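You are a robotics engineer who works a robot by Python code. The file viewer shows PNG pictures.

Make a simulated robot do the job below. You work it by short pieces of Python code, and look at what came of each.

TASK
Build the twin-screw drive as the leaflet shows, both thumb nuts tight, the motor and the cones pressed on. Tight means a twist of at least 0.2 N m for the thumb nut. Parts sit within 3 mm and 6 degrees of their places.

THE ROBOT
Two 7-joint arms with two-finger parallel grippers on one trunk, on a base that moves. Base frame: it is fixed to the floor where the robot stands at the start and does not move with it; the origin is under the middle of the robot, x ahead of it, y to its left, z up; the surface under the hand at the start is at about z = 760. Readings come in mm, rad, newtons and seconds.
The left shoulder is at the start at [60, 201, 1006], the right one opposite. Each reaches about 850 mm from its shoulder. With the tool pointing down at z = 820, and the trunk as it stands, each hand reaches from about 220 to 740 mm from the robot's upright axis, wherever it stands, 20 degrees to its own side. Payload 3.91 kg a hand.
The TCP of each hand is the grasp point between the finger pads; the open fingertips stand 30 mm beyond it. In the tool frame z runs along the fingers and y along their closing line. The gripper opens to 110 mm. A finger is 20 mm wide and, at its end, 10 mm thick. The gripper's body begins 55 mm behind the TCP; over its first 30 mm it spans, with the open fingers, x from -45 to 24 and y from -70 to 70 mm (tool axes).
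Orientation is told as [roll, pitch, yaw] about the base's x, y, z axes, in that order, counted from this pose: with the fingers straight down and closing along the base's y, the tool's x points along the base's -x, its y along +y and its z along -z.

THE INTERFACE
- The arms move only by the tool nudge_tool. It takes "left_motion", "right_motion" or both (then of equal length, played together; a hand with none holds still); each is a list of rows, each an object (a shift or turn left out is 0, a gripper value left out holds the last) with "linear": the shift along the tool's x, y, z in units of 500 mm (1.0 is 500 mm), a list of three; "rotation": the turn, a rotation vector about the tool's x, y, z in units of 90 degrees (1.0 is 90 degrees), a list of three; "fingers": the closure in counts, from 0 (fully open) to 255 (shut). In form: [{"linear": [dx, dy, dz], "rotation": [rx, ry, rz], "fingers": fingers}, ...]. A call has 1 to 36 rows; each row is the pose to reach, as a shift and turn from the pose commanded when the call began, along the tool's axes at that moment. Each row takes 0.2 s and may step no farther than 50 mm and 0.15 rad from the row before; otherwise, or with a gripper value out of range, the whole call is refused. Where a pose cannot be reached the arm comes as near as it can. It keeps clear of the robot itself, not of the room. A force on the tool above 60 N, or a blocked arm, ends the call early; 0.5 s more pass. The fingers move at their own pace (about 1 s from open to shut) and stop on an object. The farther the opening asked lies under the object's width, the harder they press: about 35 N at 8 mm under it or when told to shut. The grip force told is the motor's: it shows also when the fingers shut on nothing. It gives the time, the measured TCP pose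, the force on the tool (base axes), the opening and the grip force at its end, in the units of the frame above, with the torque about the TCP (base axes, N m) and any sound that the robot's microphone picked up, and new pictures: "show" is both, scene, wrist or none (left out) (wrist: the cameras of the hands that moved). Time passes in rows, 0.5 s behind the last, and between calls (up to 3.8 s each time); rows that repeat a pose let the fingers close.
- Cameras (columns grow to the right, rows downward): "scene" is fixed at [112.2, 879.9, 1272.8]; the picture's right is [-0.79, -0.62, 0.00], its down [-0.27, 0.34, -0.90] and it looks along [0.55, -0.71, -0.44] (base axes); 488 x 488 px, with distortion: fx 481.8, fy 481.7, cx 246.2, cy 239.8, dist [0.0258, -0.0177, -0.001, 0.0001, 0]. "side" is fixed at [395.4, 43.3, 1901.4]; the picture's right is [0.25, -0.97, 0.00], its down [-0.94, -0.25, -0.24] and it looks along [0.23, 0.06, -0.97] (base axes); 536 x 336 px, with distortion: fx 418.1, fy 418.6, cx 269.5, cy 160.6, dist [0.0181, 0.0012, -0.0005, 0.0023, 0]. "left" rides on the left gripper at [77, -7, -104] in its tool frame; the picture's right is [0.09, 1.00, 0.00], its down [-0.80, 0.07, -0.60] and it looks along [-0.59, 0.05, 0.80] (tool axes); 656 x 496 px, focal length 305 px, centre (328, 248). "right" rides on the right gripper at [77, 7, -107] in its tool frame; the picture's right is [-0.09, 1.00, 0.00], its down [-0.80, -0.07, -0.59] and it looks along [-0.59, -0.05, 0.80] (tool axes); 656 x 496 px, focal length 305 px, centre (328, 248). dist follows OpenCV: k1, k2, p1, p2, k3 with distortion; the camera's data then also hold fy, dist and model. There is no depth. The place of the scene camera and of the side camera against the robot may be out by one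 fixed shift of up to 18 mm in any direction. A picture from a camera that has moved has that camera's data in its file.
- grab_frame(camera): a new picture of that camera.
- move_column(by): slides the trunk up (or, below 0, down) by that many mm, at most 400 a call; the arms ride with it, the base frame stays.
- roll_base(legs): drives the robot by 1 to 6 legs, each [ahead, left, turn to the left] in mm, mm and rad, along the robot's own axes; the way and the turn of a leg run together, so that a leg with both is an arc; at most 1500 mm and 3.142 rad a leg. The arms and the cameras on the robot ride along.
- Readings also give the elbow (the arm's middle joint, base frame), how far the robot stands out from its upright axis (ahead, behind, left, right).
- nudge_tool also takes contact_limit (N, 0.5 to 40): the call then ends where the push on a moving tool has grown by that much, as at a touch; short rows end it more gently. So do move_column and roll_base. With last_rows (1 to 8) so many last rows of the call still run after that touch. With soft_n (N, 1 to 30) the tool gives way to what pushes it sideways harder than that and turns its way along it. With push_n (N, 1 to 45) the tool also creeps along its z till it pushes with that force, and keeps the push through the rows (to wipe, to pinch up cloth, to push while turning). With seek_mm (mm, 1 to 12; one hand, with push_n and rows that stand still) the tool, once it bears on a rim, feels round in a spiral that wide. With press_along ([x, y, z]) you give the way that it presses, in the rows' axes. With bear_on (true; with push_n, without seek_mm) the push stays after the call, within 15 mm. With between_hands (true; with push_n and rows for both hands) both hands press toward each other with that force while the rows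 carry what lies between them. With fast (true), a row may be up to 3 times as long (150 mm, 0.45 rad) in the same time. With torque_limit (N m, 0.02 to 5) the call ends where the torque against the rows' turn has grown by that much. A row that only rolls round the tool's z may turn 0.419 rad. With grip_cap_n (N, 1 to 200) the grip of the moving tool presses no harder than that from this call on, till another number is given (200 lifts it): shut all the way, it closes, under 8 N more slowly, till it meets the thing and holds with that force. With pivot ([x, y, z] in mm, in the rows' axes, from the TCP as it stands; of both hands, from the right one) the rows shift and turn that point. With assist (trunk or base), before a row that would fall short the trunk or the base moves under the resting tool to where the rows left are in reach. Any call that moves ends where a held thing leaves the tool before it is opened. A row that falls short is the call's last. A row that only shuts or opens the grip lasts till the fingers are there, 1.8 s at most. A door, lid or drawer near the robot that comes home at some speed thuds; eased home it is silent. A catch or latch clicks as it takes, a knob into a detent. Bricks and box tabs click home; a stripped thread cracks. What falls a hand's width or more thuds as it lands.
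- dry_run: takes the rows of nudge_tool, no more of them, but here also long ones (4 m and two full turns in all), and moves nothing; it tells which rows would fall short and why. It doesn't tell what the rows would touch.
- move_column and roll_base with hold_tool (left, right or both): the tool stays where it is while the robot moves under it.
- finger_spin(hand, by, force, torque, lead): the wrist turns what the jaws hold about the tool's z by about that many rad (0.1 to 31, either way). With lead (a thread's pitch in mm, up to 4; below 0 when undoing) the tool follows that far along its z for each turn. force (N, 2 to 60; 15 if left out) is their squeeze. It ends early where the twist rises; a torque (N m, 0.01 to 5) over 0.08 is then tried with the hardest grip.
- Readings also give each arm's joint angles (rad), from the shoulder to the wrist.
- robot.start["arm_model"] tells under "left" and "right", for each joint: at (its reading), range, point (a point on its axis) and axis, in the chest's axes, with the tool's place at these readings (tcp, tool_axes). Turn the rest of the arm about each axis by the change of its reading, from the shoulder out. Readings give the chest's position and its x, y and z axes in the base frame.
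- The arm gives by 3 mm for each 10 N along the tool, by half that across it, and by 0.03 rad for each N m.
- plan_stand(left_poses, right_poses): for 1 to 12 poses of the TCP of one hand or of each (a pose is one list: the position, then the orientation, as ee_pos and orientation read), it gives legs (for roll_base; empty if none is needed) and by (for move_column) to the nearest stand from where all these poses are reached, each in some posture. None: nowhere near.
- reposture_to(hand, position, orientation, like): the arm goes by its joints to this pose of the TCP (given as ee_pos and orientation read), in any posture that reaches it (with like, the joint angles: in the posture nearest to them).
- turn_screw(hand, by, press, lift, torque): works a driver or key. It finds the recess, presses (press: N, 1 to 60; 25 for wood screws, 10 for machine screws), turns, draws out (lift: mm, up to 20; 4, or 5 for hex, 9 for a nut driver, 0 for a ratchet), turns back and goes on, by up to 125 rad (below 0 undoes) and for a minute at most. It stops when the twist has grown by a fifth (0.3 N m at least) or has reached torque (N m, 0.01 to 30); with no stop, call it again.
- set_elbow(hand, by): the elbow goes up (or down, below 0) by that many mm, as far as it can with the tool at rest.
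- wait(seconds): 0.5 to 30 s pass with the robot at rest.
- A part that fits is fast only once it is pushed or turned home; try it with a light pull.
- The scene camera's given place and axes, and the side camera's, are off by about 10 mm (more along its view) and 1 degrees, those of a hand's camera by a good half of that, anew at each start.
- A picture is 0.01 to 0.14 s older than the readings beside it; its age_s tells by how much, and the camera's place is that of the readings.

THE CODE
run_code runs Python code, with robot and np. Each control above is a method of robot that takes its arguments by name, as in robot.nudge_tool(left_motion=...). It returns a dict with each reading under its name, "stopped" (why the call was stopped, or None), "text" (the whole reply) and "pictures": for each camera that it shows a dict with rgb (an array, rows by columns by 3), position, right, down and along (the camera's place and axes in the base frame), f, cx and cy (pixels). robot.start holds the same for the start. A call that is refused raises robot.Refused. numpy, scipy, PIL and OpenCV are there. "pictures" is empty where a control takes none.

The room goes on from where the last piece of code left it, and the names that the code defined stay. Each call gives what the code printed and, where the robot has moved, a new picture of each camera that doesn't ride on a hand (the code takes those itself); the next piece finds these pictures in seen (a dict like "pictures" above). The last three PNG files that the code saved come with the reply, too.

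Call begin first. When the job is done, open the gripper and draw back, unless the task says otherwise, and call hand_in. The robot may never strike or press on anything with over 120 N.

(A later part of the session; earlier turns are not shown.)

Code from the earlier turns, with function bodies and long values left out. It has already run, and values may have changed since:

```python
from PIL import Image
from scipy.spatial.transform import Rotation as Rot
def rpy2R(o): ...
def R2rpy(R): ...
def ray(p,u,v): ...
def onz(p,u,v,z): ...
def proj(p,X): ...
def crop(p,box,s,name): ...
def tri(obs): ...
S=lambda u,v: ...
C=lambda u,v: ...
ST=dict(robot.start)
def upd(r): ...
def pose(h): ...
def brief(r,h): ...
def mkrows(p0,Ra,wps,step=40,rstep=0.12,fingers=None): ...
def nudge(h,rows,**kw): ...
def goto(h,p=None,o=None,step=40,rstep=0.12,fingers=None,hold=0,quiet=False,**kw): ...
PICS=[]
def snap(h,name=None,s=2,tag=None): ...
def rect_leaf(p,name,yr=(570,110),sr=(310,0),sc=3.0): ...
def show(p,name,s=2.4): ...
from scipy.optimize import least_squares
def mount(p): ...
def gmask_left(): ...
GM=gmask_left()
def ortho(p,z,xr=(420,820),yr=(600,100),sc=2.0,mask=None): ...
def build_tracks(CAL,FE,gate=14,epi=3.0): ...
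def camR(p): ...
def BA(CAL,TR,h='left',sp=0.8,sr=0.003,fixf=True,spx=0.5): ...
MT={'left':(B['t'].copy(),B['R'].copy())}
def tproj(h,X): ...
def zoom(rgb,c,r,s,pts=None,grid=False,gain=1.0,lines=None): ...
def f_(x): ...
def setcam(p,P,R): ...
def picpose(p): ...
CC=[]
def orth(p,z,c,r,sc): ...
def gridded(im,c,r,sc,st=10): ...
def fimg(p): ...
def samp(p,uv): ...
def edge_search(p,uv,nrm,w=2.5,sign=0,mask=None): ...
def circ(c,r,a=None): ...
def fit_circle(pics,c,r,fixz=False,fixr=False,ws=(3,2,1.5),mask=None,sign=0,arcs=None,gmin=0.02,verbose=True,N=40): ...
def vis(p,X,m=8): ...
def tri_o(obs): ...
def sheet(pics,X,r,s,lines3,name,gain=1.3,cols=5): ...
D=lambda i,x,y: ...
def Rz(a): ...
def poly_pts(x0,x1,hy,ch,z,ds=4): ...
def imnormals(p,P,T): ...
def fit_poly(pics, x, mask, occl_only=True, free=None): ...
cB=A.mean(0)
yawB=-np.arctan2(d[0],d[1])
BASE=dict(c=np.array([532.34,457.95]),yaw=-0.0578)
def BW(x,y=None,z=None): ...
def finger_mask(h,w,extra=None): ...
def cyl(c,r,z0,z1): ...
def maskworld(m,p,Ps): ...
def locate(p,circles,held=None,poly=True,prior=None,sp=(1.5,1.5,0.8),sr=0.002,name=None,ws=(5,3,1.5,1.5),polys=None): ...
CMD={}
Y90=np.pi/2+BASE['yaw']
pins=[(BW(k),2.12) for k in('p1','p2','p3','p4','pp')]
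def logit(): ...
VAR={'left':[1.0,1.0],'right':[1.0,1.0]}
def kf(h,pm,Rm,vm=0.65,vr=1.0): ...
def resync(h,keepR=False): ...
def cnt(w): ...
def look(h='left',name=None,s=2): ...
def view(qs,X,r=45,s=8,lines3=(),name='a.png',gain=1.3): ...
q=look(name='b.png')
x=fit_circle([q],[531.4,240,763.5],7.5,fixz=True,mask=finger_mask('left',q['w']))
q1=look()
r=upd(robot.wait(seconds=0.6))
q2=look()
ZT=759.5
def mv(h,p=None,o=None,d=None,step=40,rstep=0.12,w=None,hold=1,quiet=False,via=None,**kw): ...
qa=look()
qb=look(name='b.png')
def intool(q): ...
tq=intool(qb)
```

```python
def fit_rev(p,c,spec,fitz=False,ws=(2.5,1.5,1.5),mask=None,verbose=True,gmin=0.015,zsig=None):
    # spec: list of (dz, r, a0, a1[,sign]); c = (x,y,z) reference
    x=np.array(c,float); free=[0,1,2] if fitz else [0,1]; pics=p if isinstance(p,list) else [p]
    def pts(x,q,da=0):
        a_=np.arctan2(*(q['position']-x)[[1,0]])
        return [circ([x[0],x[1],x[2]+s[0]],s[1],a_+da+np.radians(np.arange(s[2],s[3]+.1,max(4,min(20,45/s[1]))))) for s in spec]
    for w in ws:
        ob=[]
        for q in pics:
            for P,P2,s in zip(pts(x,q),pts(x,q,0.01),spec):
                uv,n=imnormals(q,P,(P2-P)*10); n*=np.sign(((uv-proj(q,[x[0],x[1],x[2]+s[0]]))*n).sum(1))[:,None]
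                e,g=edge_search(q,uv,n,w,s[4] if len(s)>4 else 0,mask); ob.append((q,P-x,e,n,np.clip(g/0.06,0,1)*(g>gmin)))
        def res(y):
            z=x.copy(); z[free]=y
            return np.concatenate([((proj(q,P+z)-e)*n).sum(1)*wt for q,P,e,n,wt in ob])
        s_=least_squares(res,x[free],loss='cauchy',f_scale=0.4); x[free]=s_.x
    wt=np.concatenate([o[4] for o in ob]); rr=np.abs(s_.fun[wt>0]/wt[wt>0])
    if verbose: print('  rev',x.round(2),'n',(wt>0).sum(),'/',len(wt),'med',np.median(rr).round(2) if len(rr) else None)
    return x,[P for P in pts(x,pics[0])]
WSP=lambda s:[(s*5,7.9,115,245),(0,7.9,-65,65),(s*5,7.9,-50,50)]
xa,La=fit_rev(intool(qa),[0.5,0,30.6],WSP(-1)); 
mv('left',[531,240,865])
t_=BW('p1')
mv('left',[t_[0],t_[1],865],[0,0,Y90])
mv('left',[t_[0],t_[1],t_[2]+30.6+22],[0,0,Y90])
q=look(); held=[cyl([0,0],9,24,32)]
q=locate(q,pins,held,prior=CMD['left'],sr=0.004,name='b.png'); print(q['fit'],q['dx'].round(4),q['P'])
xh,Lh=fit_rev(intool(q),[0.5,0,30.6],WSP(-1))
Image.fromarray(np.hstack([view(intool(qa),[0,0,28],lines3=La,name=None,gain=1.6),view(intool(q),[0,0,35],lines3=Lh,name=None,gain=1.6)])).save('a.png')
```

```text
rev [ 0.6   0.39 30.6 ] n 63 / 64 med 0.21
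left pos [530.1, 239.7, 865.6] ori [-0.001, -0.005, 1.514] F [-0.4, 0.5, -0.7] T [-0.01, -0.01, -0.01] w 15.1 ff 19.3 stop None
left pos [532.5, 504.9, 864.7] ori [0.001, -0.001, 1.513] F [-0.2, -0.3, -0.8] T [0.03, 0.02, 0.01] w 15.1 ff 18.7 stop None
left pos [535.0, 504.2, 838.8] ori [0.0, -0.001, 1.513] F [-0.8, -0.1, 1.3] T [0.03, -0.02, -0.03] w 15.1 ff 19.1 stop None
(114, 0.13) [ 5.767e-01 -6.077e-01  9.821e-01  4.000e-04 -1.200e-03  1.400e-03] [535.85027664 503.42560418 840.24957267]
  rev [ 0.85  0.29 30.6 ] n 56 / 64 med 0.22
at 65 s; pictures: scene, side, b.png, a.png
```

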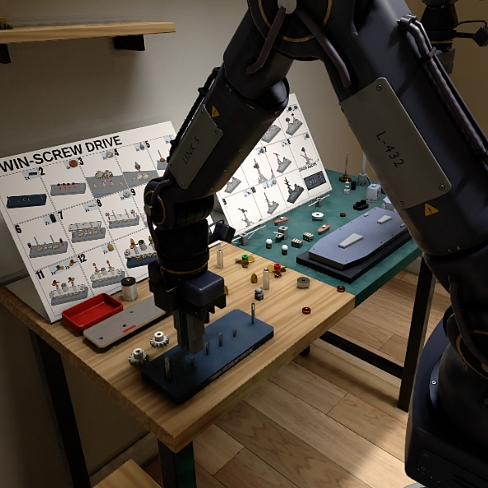

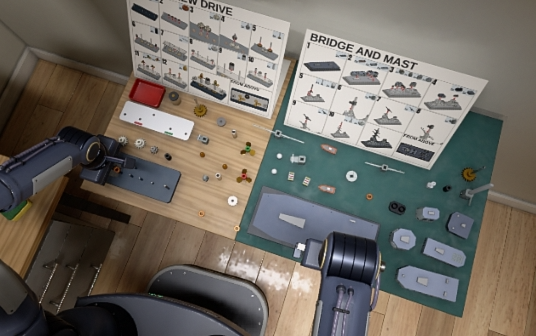

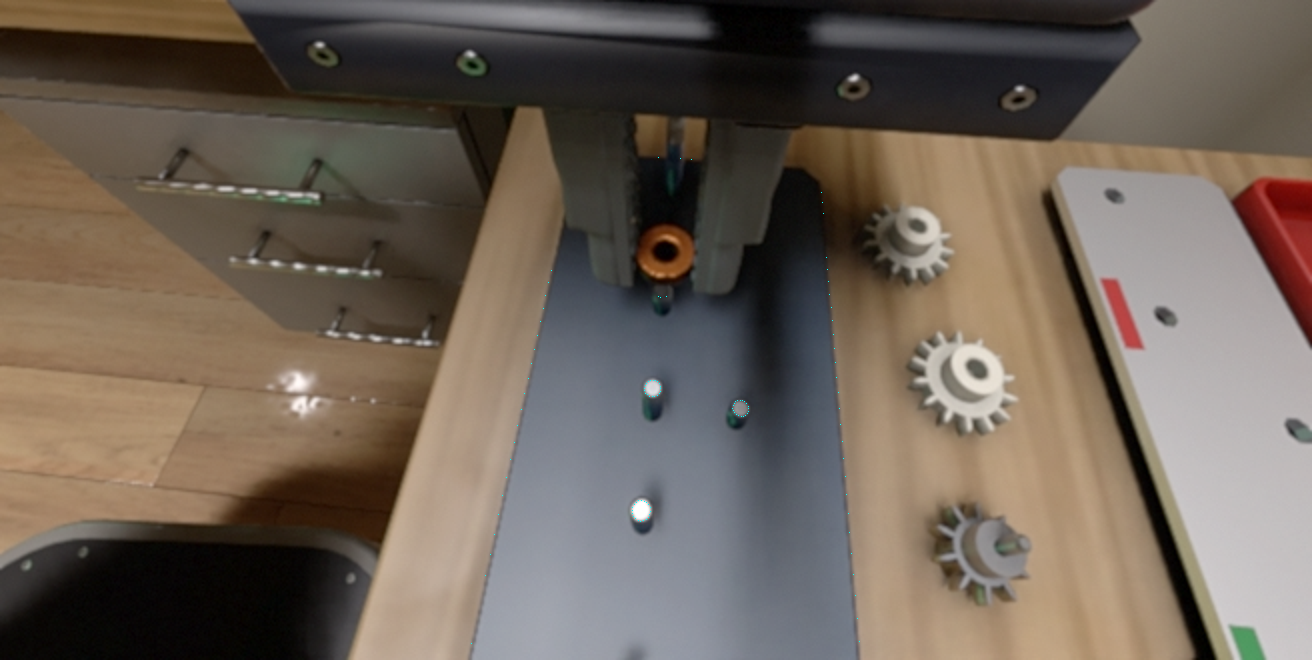

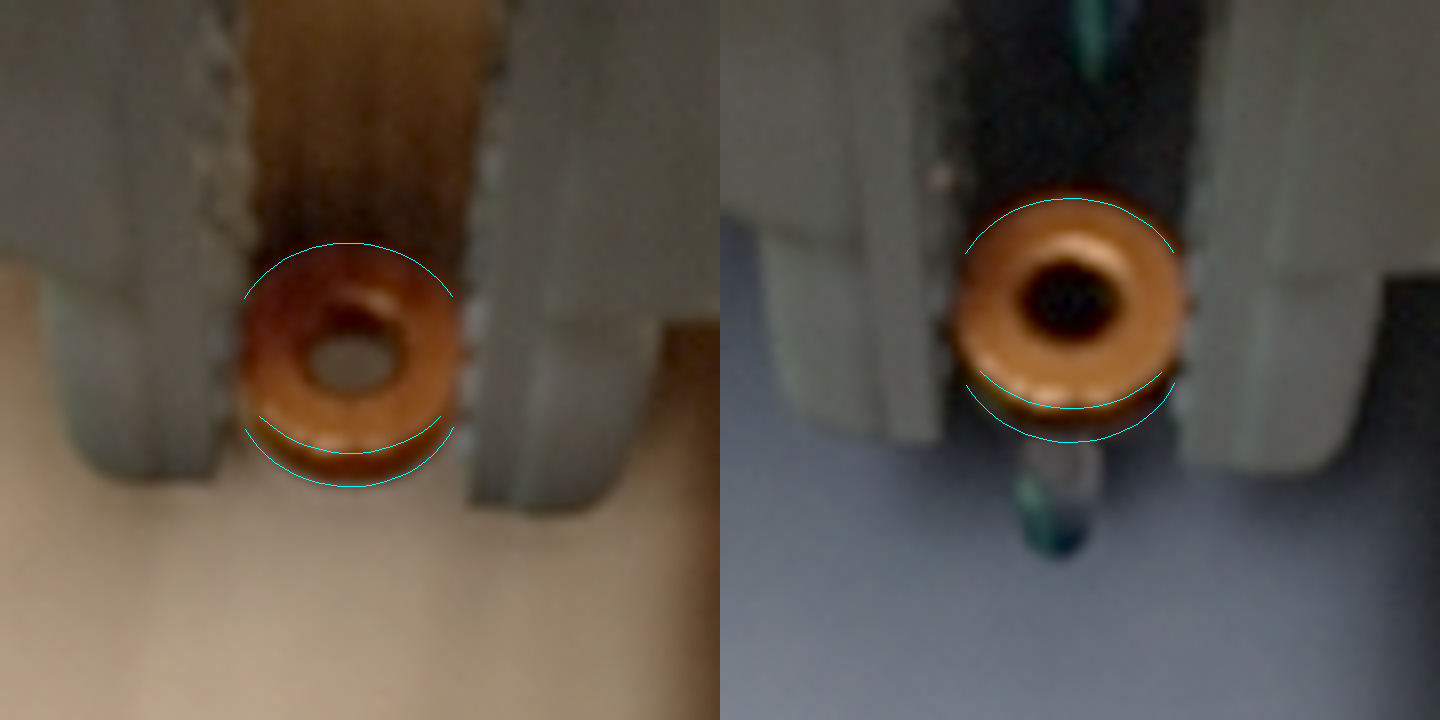

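```python
def servo(tgt,hp,gap,circles,held,n=3,tol=0.3,h='left',name=None,**kw):
    for i in range(n):
        q=locate(look(h),circles,held,prior=CMD[h],sr=0.004,name=name,**kw)
        X=q['P']+q['Rt']@hp; e=np.r_[tgt[:2],tgt[2]+gap]-X
        print(' servo err',e.round(2),q['fit'],'dx',q['dx'][:3].round(2),'tilt',(R2rpy(q['Rt'])).round(4))
        assert np.linalg.norm(e[:2])<6
        if np.linalg.norm(e[:2])<tol and abs(e[2])<1.0: break
        mv(h,d=e*[0.9,0.9,1] if abs(e[2])<2 else e,step=10,quiet=True)
    return q
hp=np.array([0.65,0.3,30.6])
q=servo(t_,hp,2.5,pins,held,n=4)
view(intool(q),[0,0,35],gain=1.6,name='a.png')
r=mv('left',d=[0,0,-8],step=1.5,contact_limit=3.5,hold=0)
q=look(); view(intool(q),[0,0,35],gain=1.6,name='b.png'); print(CMD['left'][0])
```

```text
servo err [ -0.55   1.07 -20.44] (115, 0.13) dx [ 0.38 -0.67  0.91] tilt [-1.3000e-03 -5.0000e-04  1.5143e+00]
 servo err [0.23 0.62 0.49] (106, 0.1) dx [ 0.24 -0.91  0.77] tilt [ 4.0000e-04 -6.0000e-04  1.5148e+00]
 servo err [-0.04  0.   -0.28] (102, 0.13) dx [ 0.46 -0.69  0.89] tilt [-1.0000e-04 -3.0000e-04  1.5145e+00]
left pos [535.0, 504.2, 818.9] ori [0.0, 0.001, 1.513] F [-0.2, -2.8, 1.0] T [-0.07, 0.04, 0.02] w 15.1 ff 19.3 stop stopped in row 4 (left hand): the force on the tool changed by as much as was asked; the commanded pose now lies on the row's line, as far along as the tool got
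[534.90455296 505.18597518 818.9       ]
at 68 s; pictures: scene, side, a.png, b.png
```

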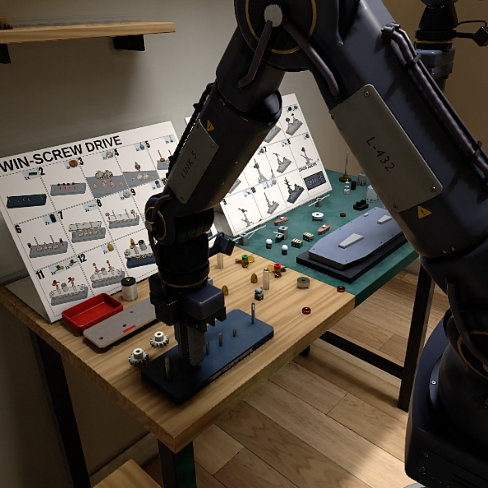

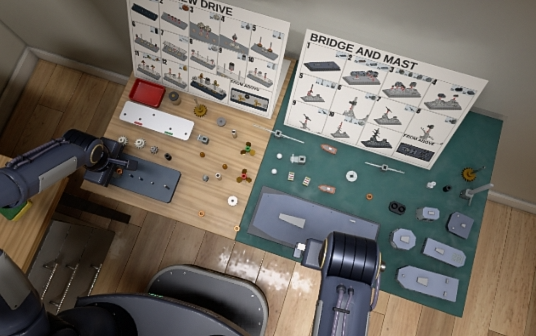

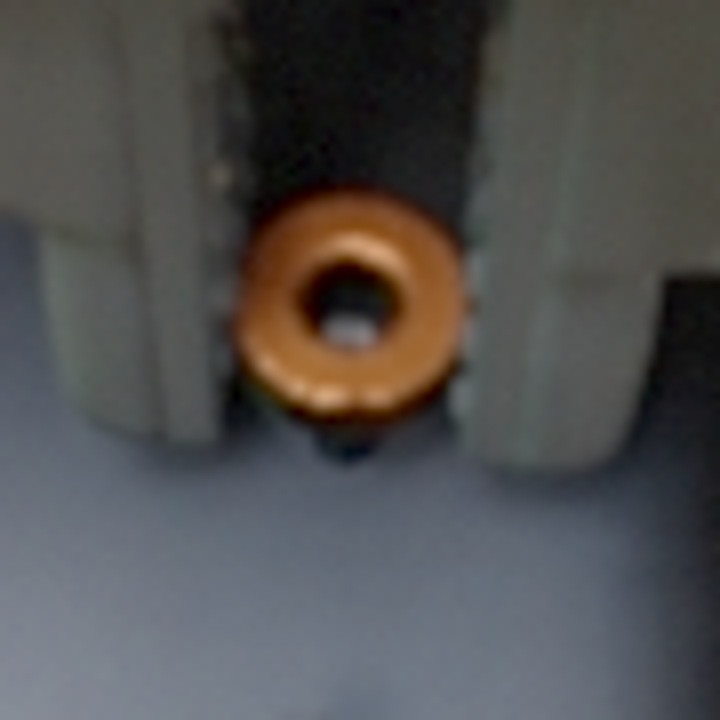

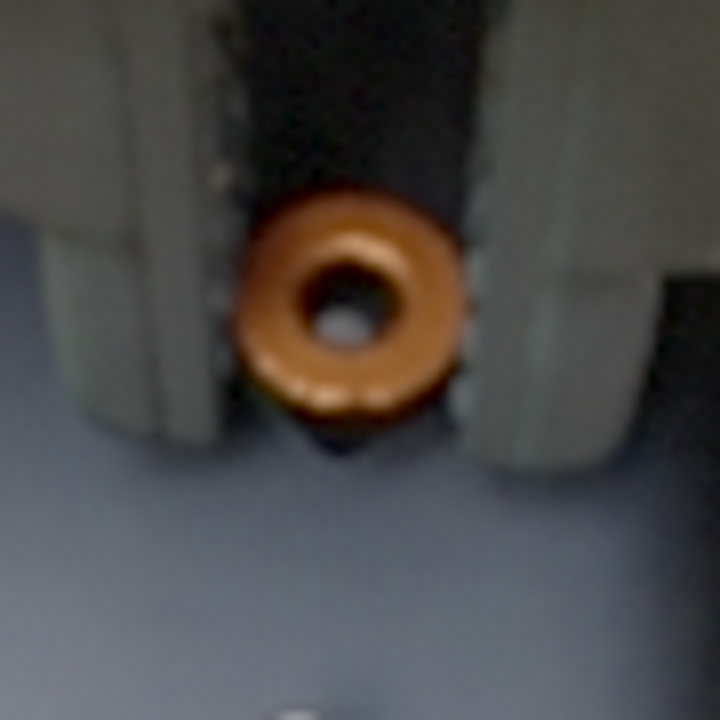

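```python
def force(h='left',s=0.5):
    r=upd(robot.wait(seconds=s)); return np.array(r[h+'_contact_force']),np.array(r[h+'_torque'])
print(force())
mv('left',d=[0,-0.7,0.3]); print(force())
r=mv('left',d=[0,0,-7],step=1.5,contact_limit=4,hold=0); print(force())
q=locate(look(),pins,held,prior=CMD['left'],sr=0.004); print(q['P'],q['P']+q['Rt']@hp-t_)
view(intool(q),[0,0,35],gain=1.6,name='b.png'); print(CMD['left'][0])
```

```text
(array([ 0.2, -2.8,  0.9]), array([-0.06, -0.04,  0.01]))
left pos [533.8, 503.9, 817.7] ori [-0.002, -0.002, 1.513] F [-0.6, -0.4, 0.5] T [-0.06, -0.01, -0.01] w 15.1 ff 18.8 stop None
(array([-0.7,  0.5, -0.3]), array([-0.04, -0.02, -0.01]))
left pos [533.7, 504.5, 811.3] ori [-0.001, 0.0, 1.512] F [0.0, -2.2, 1.4] T [-0.06, 0.0, -0.02] w 15.1 ff 18.8 stop None
(array([-0.8, -2.6,  0.5]), array([-0.08,  0.01, -0.01]))
[535.34821819 503.48285865 812.26943575] [ 0.00610078 -1.02559044 -5.03040168]
[534.565715   504.30621863 811.73985281]
at 71 s; pictures: scene, side, b.png
```

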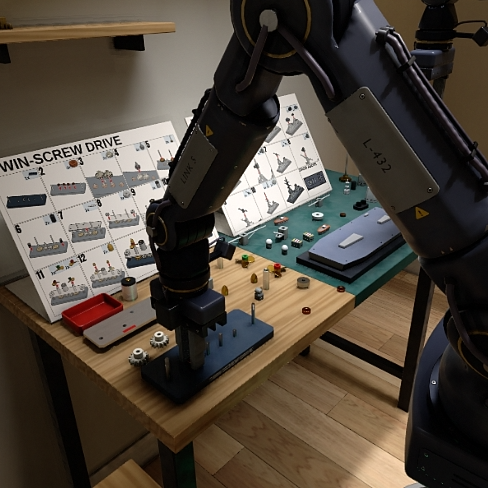

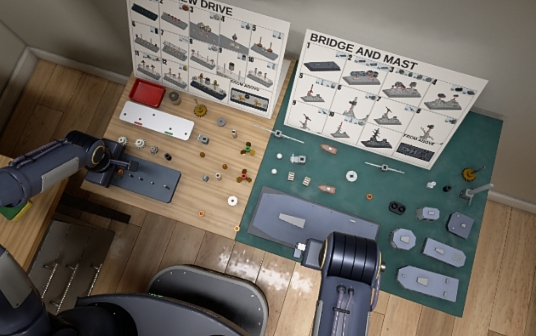

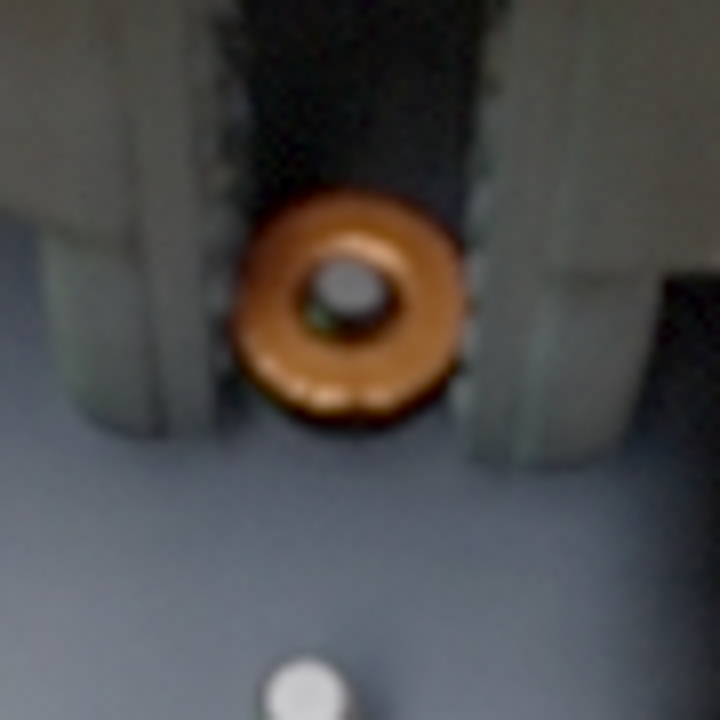

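```python
mv('left',d=[0,-0.4,0]); 
r=mv('left',d=[0,0,-14],step=1.5,contact_limit=5,hold=0); print(force())
q=locate(look(),pins,held,prior=CMD['left'],sr=0.004); print(q['P'],q['P']+q['Rt']@hp-t_)
view(intool(q),[0,0,35],gain=1.6,name='b.png'); print(CMD['left'][0])
```

```text
left pos [533.7, 504.5, 811.2] ori [-0.001, 0.002, 1.512] F [-0.8, -3.3, 0.2] T [-0.03, 0.04, -0.01] w 15.1 ff 19.1 stop None
left pos [534.6, 503.9, 807.4] ori [-0.001, 0.0, 1.512] F [-0.2, -2.5, -0.9] T [-0.03, 0.02, 0.0] w 15.1 ff 18.6 stop stopped in row 5 (left hand): the force on the tool changed by as much as was asked; the commanded pose now lies on the row's line, as far along as the tool got
(array([-0.6, -3. , -0.9]), array([-0.08,  0.05, -0.02]))
[535.32712249 503.51684844 807.97874775] [-6.59576521e-03 -9.97506443e-01 -9.32105998e+00]
[534.565715   503.90621863 807.4       ]
at 74 s; pictures: scene, side, b.png
```

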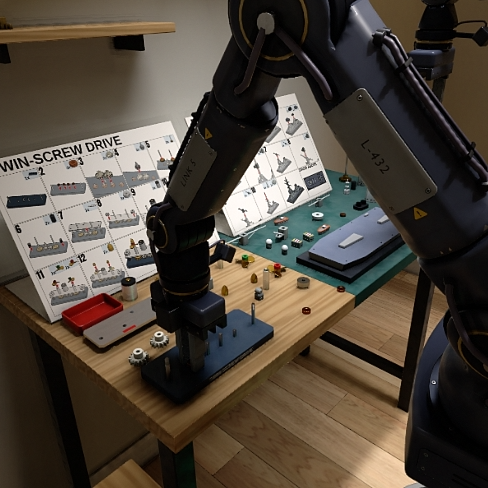

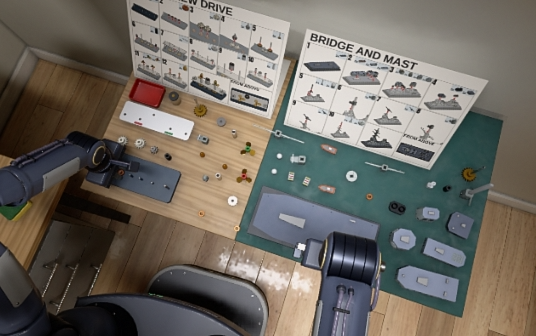

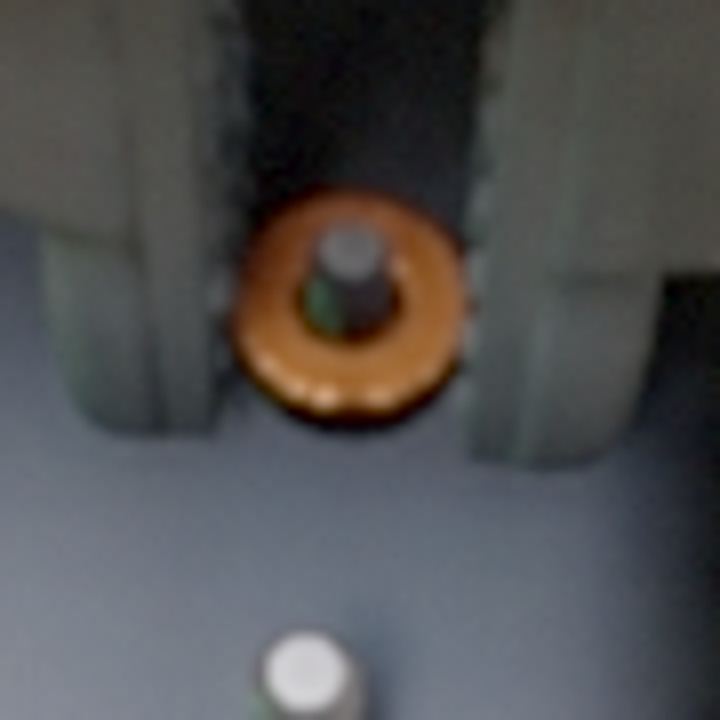

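```python
for d in [(0,-0.5,0),(0,0,-1),(0,0,-1)]:
    mv('left',d=d); F,T=force(); print(F,T)
    q=locate(look(),pins,held,prior=CMD['left'],sr=0.004); print(q['P'],CMD['left'][0])
    if F[2]>5: break
view(intool(q),[0,0,35],gain=1.6,name='b.png'); 
```

```text
left pos [534.6, 503.9, 807.5] ori [-0.003, 0.0, 1.512] F [-0.6, -2.0, -0.1] T [-0.07, 0.03, -0.01] w 15.1 ff 19.4 stop None
[-1.2 -2.9 -1.4] [-0.09  0.02  0.02]
[535.35589012 503.52740413 808.04360982] [534.57942926 503.60373495 807.44000076]
left pos [534.6, 503.9, 807.4] ori [-0.003, 0.0, 1.512] F [-0.9, -2.2, 0.7] T [-0.08, 0.1, 0.02] w 15.1 ff 18.4 stop None
[-1.  -2.3  1.8] [-0.07  0.01  0.  ]
[535.38234281 503.55122645 807.78242168] [534.5854743  503.69079712 806.72211174]
left pos [534.6, 503.9, 807.4] ori [-0.003, 0.0, 1.512] F [-0.7, -2.2, 4.3] T [-0.09, 0.04, 0.01] w 15.1 ff 18.7 stop None
[-1.5 -2.3  3.6] [-0.07  0.03  0.  ]
[535.43786801 503.54379979 807.6515946 ] [534.5854743  503.69079712 805.72211174]
at 77 s; pictures: scene, side, b.png
```

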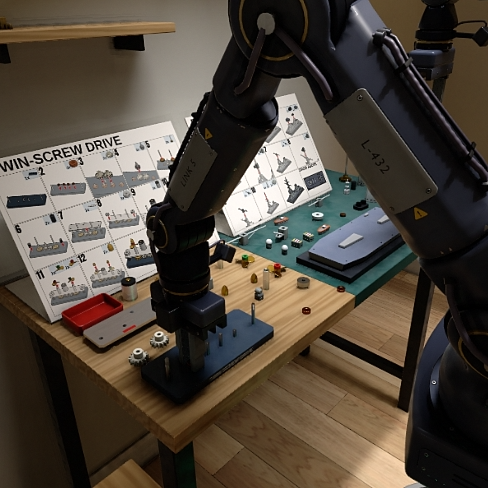

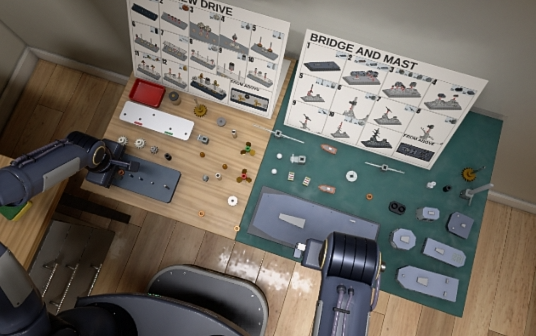

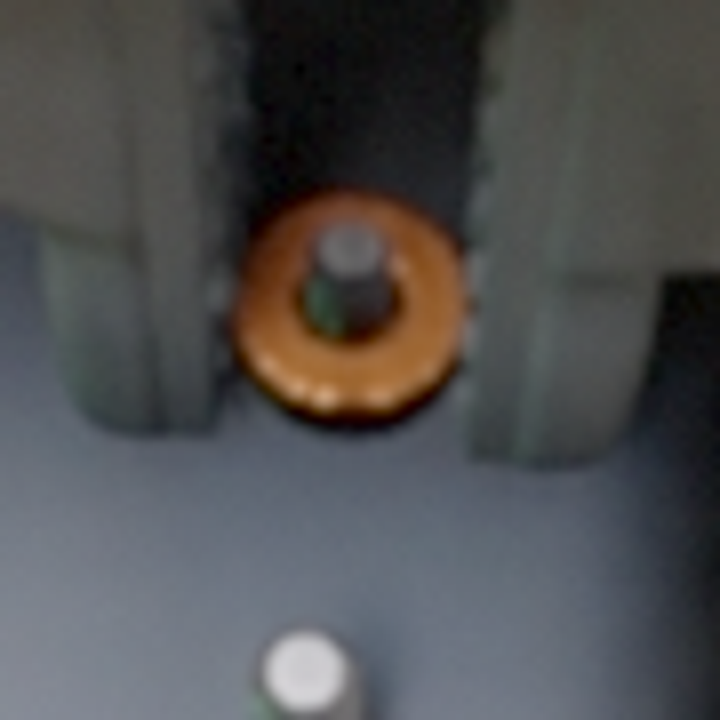

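```python
mv('left',d=[0,0,1.5])
mv('left',w=24,hold=2)
q=locate(look(),pins[1:],held,prior=CMD['left'],sr=0.004); print(q['P'],CMD['left'][0])
im1=view(q,t_-[0,0,10],gain=1.6,name=None,lines3=[circ(np.r_[t_[:2],774],7.9),circ(np.r_[t_[:2],779],7.9)])
# touch the base with the bare fingertips to learn its height
r=mv('left',d=[0,0,-6],step=1.0,contact_limit=4,hold=0)
mv('left',d=[0,0,-1]); print(force())
q=locate(look(),pins[1:],held,prior=CMD['left'],sr=0.004); print(q['P'],CMD['left'][0])
mv('left',d=[0,0,55],step=15,w=30)
q=locate(look(),pins,None,prior=CMD['left'],sr=0.004,name='b.png'); print(q['P'],CMD['left'][0])
im2=view(q,t_-[0,0,10],gain=1.6,name=None,lines3=[circ(np.r_[t_[:2],774],7.9),circ(np.r_[t_[:2],779],7.9)])
Image.fromarray(np.hstack([im1,im2])).save('a.png')
```

```text
left pos [534.7, 503.9, 807.4] ori [-0.001, 0.0, 1.512] F [-0.9, -2.2, 1.1] T [-0.05, 0.04, 0.02] w 15.1 ff 18.3 stop None
left pos [535.1, 504.3, 807.2] ori [-0.001, 0.0, 1.512] F [-0.2, -0.4, 0.3] T [0.01, -0.02, -0.02] w 24.3 ff 0.1 stop None
[535.78591268 503.91550031 807.63966453] [534.83419512 503.93427172 806.943168  ]
left pos [534.0, 504.0, 805.0] ori [-0.001, 0.0, 1.512] F [-1.0, 0.1, 0.8] T [0.01, 0.02, -0.02] w 23.9 ff 0.1 stop stopped in row 3 (left hand): the force on the tool changed by as much as was asked; the commanded pose now lies on the row's line, as far along as the tool got
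left pos [534.0, 504.0, 805.0] ori [-0.001, 0.0, 1.512] F [-1.3, -0.3, 1.5] T [0.02, 0.01, -0.03] w 23.9 ff 0.0 stop None
(array([1.4, 0.2, 0.6]), array([ 0.  , -0.01, -0.01]))
[535.48708259 503.62989289 806.94600578] [534.63873558 503.96455496 804.66011698]
left pos [534.0, 504.3, 861.0] ori [-0.001, 0.0, 1.512] F [0.0, -0.6, 0.2] T [-0.01, 0.02, 0.0] w 30.2 ff 0.1 stop None
[535.3297118 504.1775135 861.470342 ] [534.65681855 504.30618873 859.97600722]
at 82 s; pictures: scene, side, b.png, a.png
```

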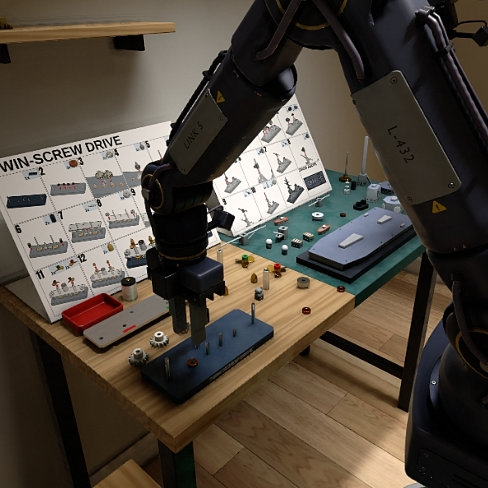

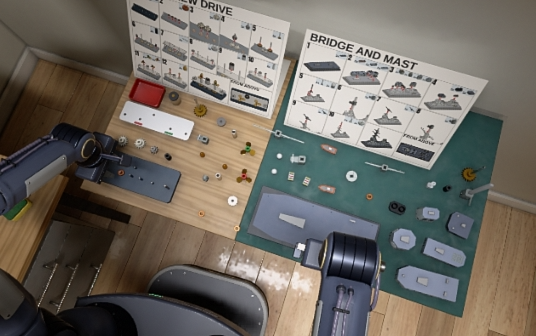

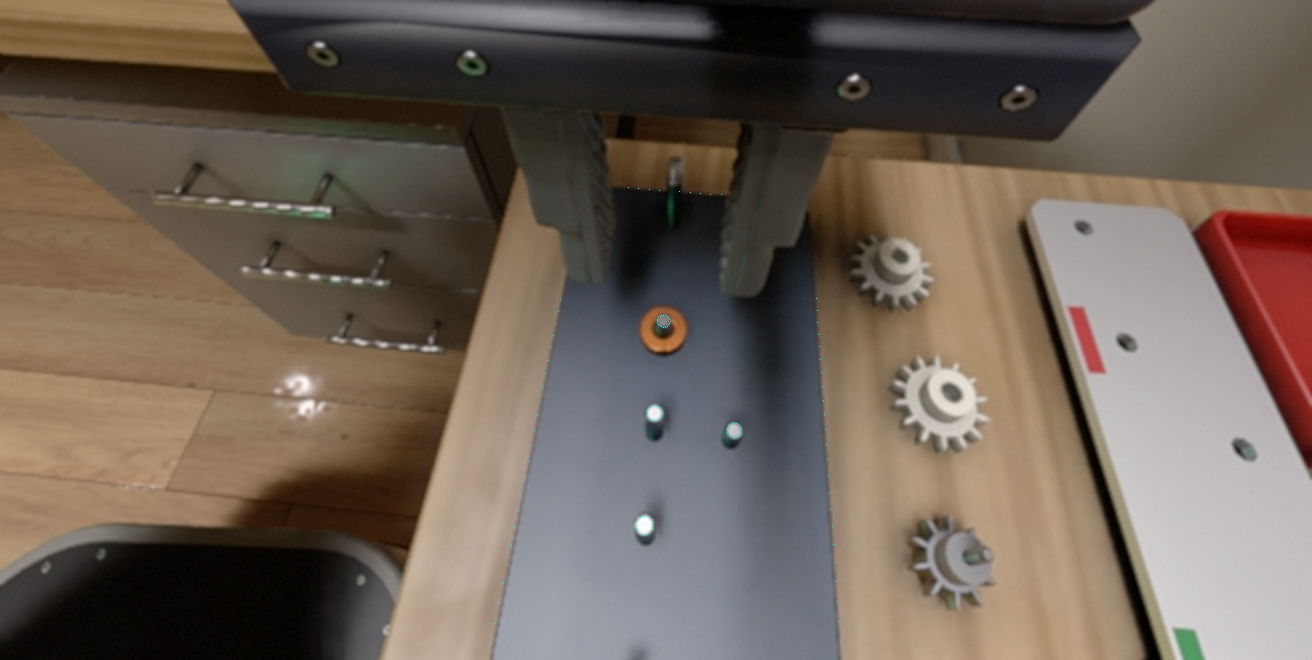

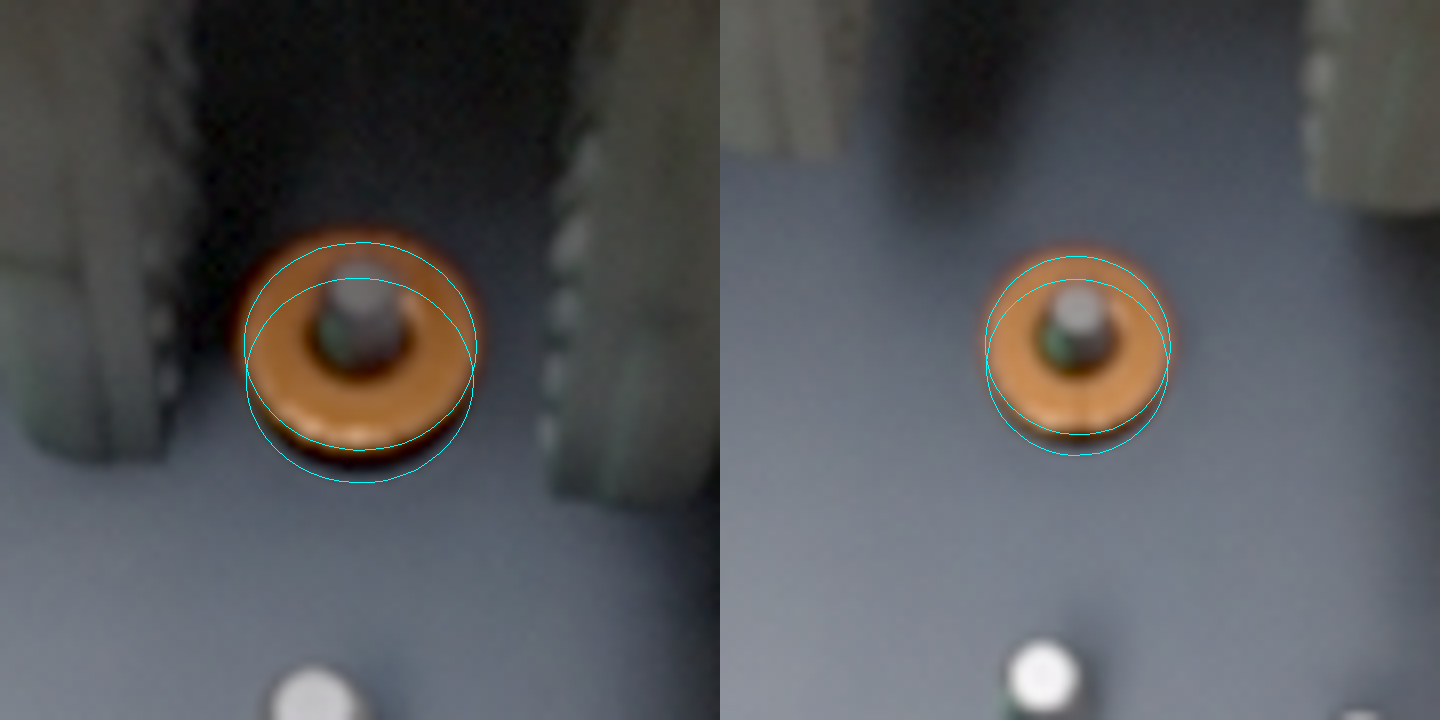

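```python
MT['left']=(np.array([79.5,-4.65,-120.2]),MT['left'][1])
ZT=758.9; ZB=774.9; ZF=30.8
CC2=CC
xb2,V=fit_poly(CC[:11]+CC[13:15],[cB[0],cB[1],yawB,-38,54,106.5,6,ZB-0.3],GM,free=[1,2,3,4,5,6]); 
def wspec(spec): return spec
def tspec(spec): return [(-s[0],)+tuple(s[1:]) for s in spec]
SP={'washer':[(6,7.8,115,245),(0,7.8,-65,65),(6,7.6,-50,50)]}
def revlines(c,spec,sg=1): return [circ([c[0],c[1],c[2]+sg*s[0]],s[1]) for s in spec]
def hover(xy,spec,yaw,w,ztip,zsafe=880,h='left',z0=None,name='a.png',r=45,s=8):
    z0=ZT if z0 is None else z0
    p0=CMD[h][0]; zs=max(zsafe,ztip+z0+ZF)
    if p0[2]<zs-1: mv(h,[p0[0],p0[1],zs],quiet=True)
    mv(h,[xy[0],xy[1],zs],[0,0,yaw],w=w,quiet=True)
    mv(h,[xy[0],xy[1],z0+ZF+ztip],[0,0,yaw],step=25,hold=2)
    q=look(h)
    x,L=fit_rev(q,[xy[0],xy[1],z0],spec,mask=finger_mask(h,q['w']),ws=(4,2.5,1.5,1.5))
    view(q,x+[0,0,spec[0][0]/2],r,s,lines3=L,name=name,gain=1.5)
    return x
def grasp(x,spec,ztip,cap=20,lift=25,h='left',name='b.png',r=45,s=8,off=(0,0)):
    p0,R=CMD[h]; tz=x[2]+ZF+ztip; o=R@np.array([off[0],off[1],0])
    mv(h,[x[0]-o[0],x[1]-o[1],p0[2]],quiet=True,hold=0)
    r_=mv(h,[x[0]-o[0],x[1]-o[1],tz],step=5,contact_limit=5,hold=1)
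    assert not r_['stopped']
    q0=look(h)
    mv(h,w=0,hold=3,grip_cap_n=cap)
    q1=look(h); zb=(q0['P'][2]+q1['P'][2])/2-x[2]
    hp1,L1=fit_rev(intool(q1),[off[0],off[1],zb],tspec(spec))
    mv(h,d=[0,0,lift],step=8)
    q2=look(h); hp2,L2=fit_rev(intool(q2),hp1,tspec(spec))
    c=[0,0,zb-spec[0][0]/2]
    Image.fromarray(np.hstack([view(intool(q1),c,r,s,lines3=L1,name=None,gain=1.6),view(intool(q2),c,r,s,lines3=L2,name=None,gain=1.6)])).save(name)
    return (hp1+hp2)/2
x=hover([485.0,263],SP['washer'],Y90,28,16)
```

```text
[ 5.32336e+02  4.57904e+02 -5.80000e-02 -3.81180e+01  5.37410e+01
  1.06563e+02  5.96700e+00  7.74600e+02] 970 0.25
left pos [485.6, 261.2, 805.6] ori [-0.004, 0.0, 1.514] F [0.2, -0.7, -0.2] T [-0.03, 0.01, 0.01] w 28.3 ff 0.1 stop None
  rev [485.08 263.06 758.9 ] n 63 / 63 med 0.31
at 85 s; pictures: scene, side, a.png
```

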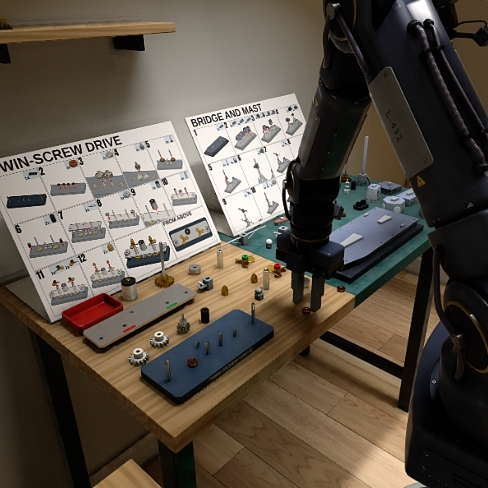

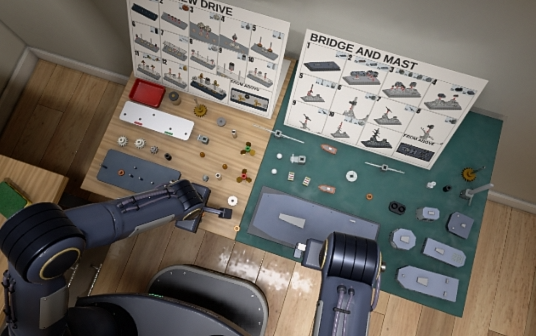

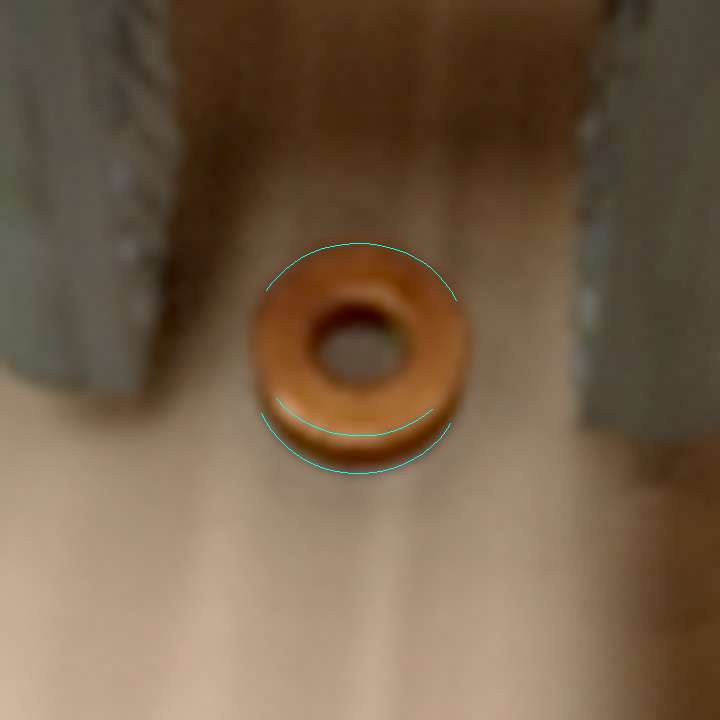

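```python
POLY=list(xb2[3:])
hp=grasp(x,SP['washer'],1.0,name='a.png'); print(hp)
def over(tgt,hp,yaw,gap,zsafe=870,h='left'):
    R=rpy2R([0,0,yaw]); P=np.r_[tgt[:2],tgt[2]+gap]-R@hp; p0=CMD[h][0]; zs=max(zsafe,P[2])
    if p0[2]<zs-1: mv(h,[p0[0],p0[1],zs],quiet=True)
    mv(h,[P[0],P[1],zs],R,quiet=True)
    mv(h,P,R,step=20,quiet=True,hold=2)
t_=BW('p4'); over(t_,hp,Y90,25,880)
pins_all=[(BW(k),2.12) for k in('p1','p2','p3','p4','pp')]+[(BW(k),2.2) for k in('sR',)]
q=locate(look(),pins_all,held,prior=CMD['left'],sr=0.004,name='b.png'); print(q['fit'],q['dx'])
```

```text
left pos [483.6, 264.4, 791.2] ori [-0.004, 0.0, 1.516] F [-0.3, 0.0, -0.2] T [0.0, -0.01, -0.01] w 28.3 ff 0.1 stop None
left pos [483.9, 264.4, 790.9] ori [-0.001, -0.003, 1.515] F [-0.9, -0.3, 1.1] T [0.04, -0.03, 0.0] w 14.9 ff 21.1 stop None
  rev [-0.69  0.31 31.97] n 33 / 63 med 0.19
left pos [485.1, 264.4, 816.1] ori [-0.001, -0.003, 1.515] F [-0.3, -0.1, -0.6] T [0.01, -0.01, 0.0] w 14.9 ff 20.7 stop None
  rev [-0.76  0.35 31.97] n 26 / 63 med 0.09
[-0.7270434   0.33220797 31.97115143]
(85, 0.2) [ 4.60396223e-01  8.02259409e-02 -3.12022850e-01 -2.59673131e-03
  1.35588906e-04 -5.72726762e-04]
at 93 s; pictures: scene, side, a.png, b.png
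```

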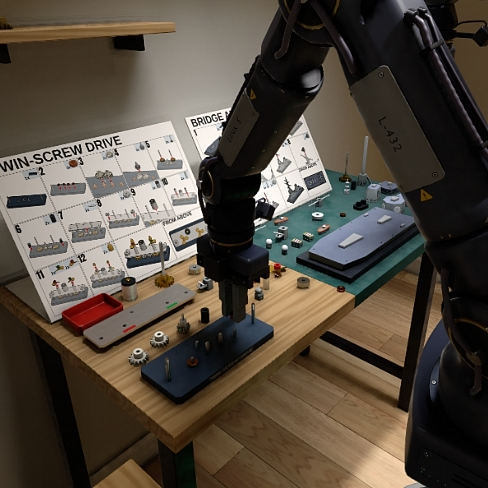

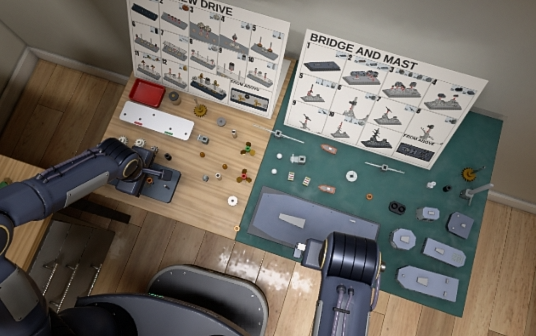

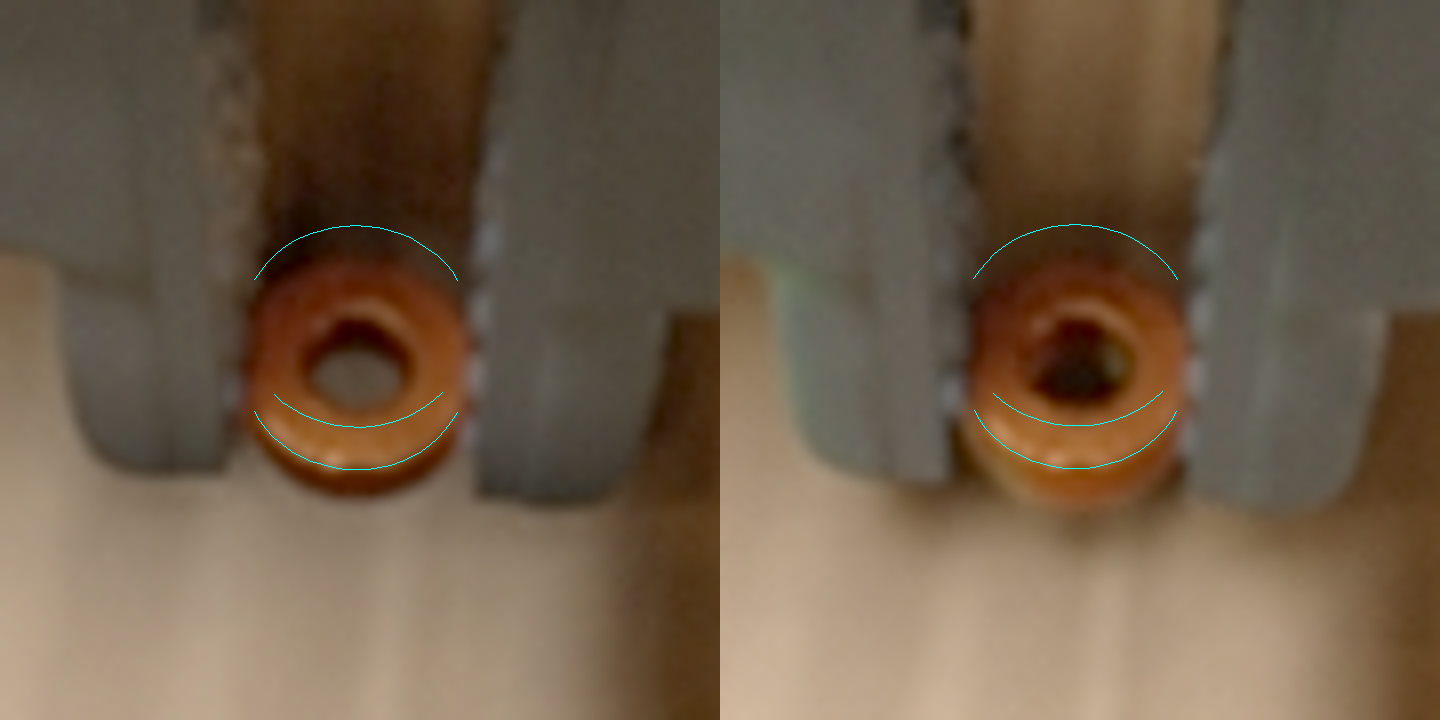

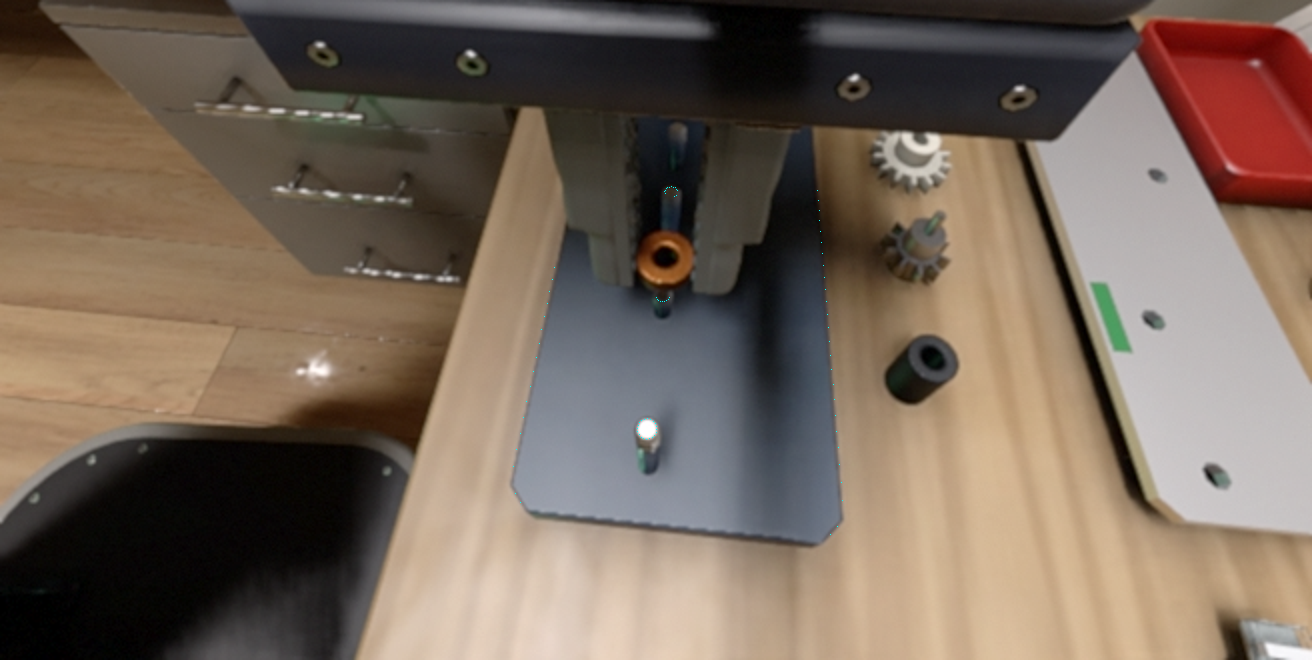

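```python
def coarse_rev(p,c,spec,rng=3.0,st=0.25,mask=None):
    x=np.array(c,float); a_=np.arctan2(*(p['position']-x)[[1,0]]); P=[];N=[];Sg=[]
    for s in spec:
        a=a_+np.radians(np.arange(s[2],s[3]+.1,max(5,min(20,50/s[1])))); cc=[x[0],x[1],x[2]+s[0]]
        Q=circ(cc,s[1],a); uv,n=imnormals(p,Q,(circ(cc,s[1],a+0.01)-Q)*10); n*=np.sign(((uv-proj(p,cc))*n).sum(1))[:,None]
        P.append(Q);N.append(n);Sg+= [s[4] if len(s)>4 else 0]*len(a)
    P=np.vstack(P);N=np.vstack(N);Sg=np.array(Sg)
    g=np.arange(-rng,rng+.01,st); O=np.array([(a,b,0) for a in g for b in g])
    uv=proj(p,(P[None]+O[:,None]).reshape(-1,3)).reshape(len(O),len(P),2)
    d=samp(p,uv+0.6*N)-samp(p,uv-0.6*N); G=np.linalg.norm(d,axis=2)
    G=G*((Sg==0)|(np.sign(d.sum(2))==Sg))
    sc=np.sqrt(np.clip(G-0.008,0,0.15)).mean(1)
    return x+O[sc.argmax()]
_fit_rev=fit_rev
def fit_rev(p,c,spec,rng=3.0,ws=(1.5,1.5),**kw):
    if rng and not isinstance(p,list): c=coarse_rev(p,c,spec,rng)
    return _fit_rev(p,c,spec,ws=ws,**kw)
SP['washer']=[(6,7.8,110,250),(0,7.8,-65,65),(6,7.7,-60,60),(6,3.5,0,350,1)]
qs=[p for p in PICS[-3:]]
ims=[]
for qq in qs:
    hp_,L=fit_rev(intool(qq),[0,0,31.97],tspec(SP['washer'])); ims.append(view(intool(qq),[0,0,29],35,8,lines3=L,name=None,gain=1.6))
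Image.fromarray(np.hstack(ims)).save('a.png')
YM90=-np.pi/2+BASE['yaw']
mv('left',d=[0,0,25],quiet=True)
mv('left',o=[0,0,BASE['yaw']],quiet=True,hold=0)
hp=np.array([1.3,0.2,31.97])
over(t_,hp,YM90,25,865)
q=locate(look(),pins_all[:5],held,prior=CMD['left'],sr=0.004,name='b.png'); print(q['fit'],q['dx'],ST['left_joint angles'])
```

```text
rev [ 2.24  0.18 31.97] n 93 / 97 med 0.32
  rev [ 2.22  0.15 31.97] n 89 / 97 med 0.27
  rev [ 2.33  0.07 31.97] n 82 / 97 med 0.2
(99, 0.28) [-8.94895121e-02  1.44963407e+00  6.27138289e-01  7.20233325e-04
  5.07705120e-04  7.72720587e-04] [0.175, 0.663, 0.396, 1.855, -0.789, 0.895, -0.894]
at 101 s; pictures: scene, side, a.png, b.png
```

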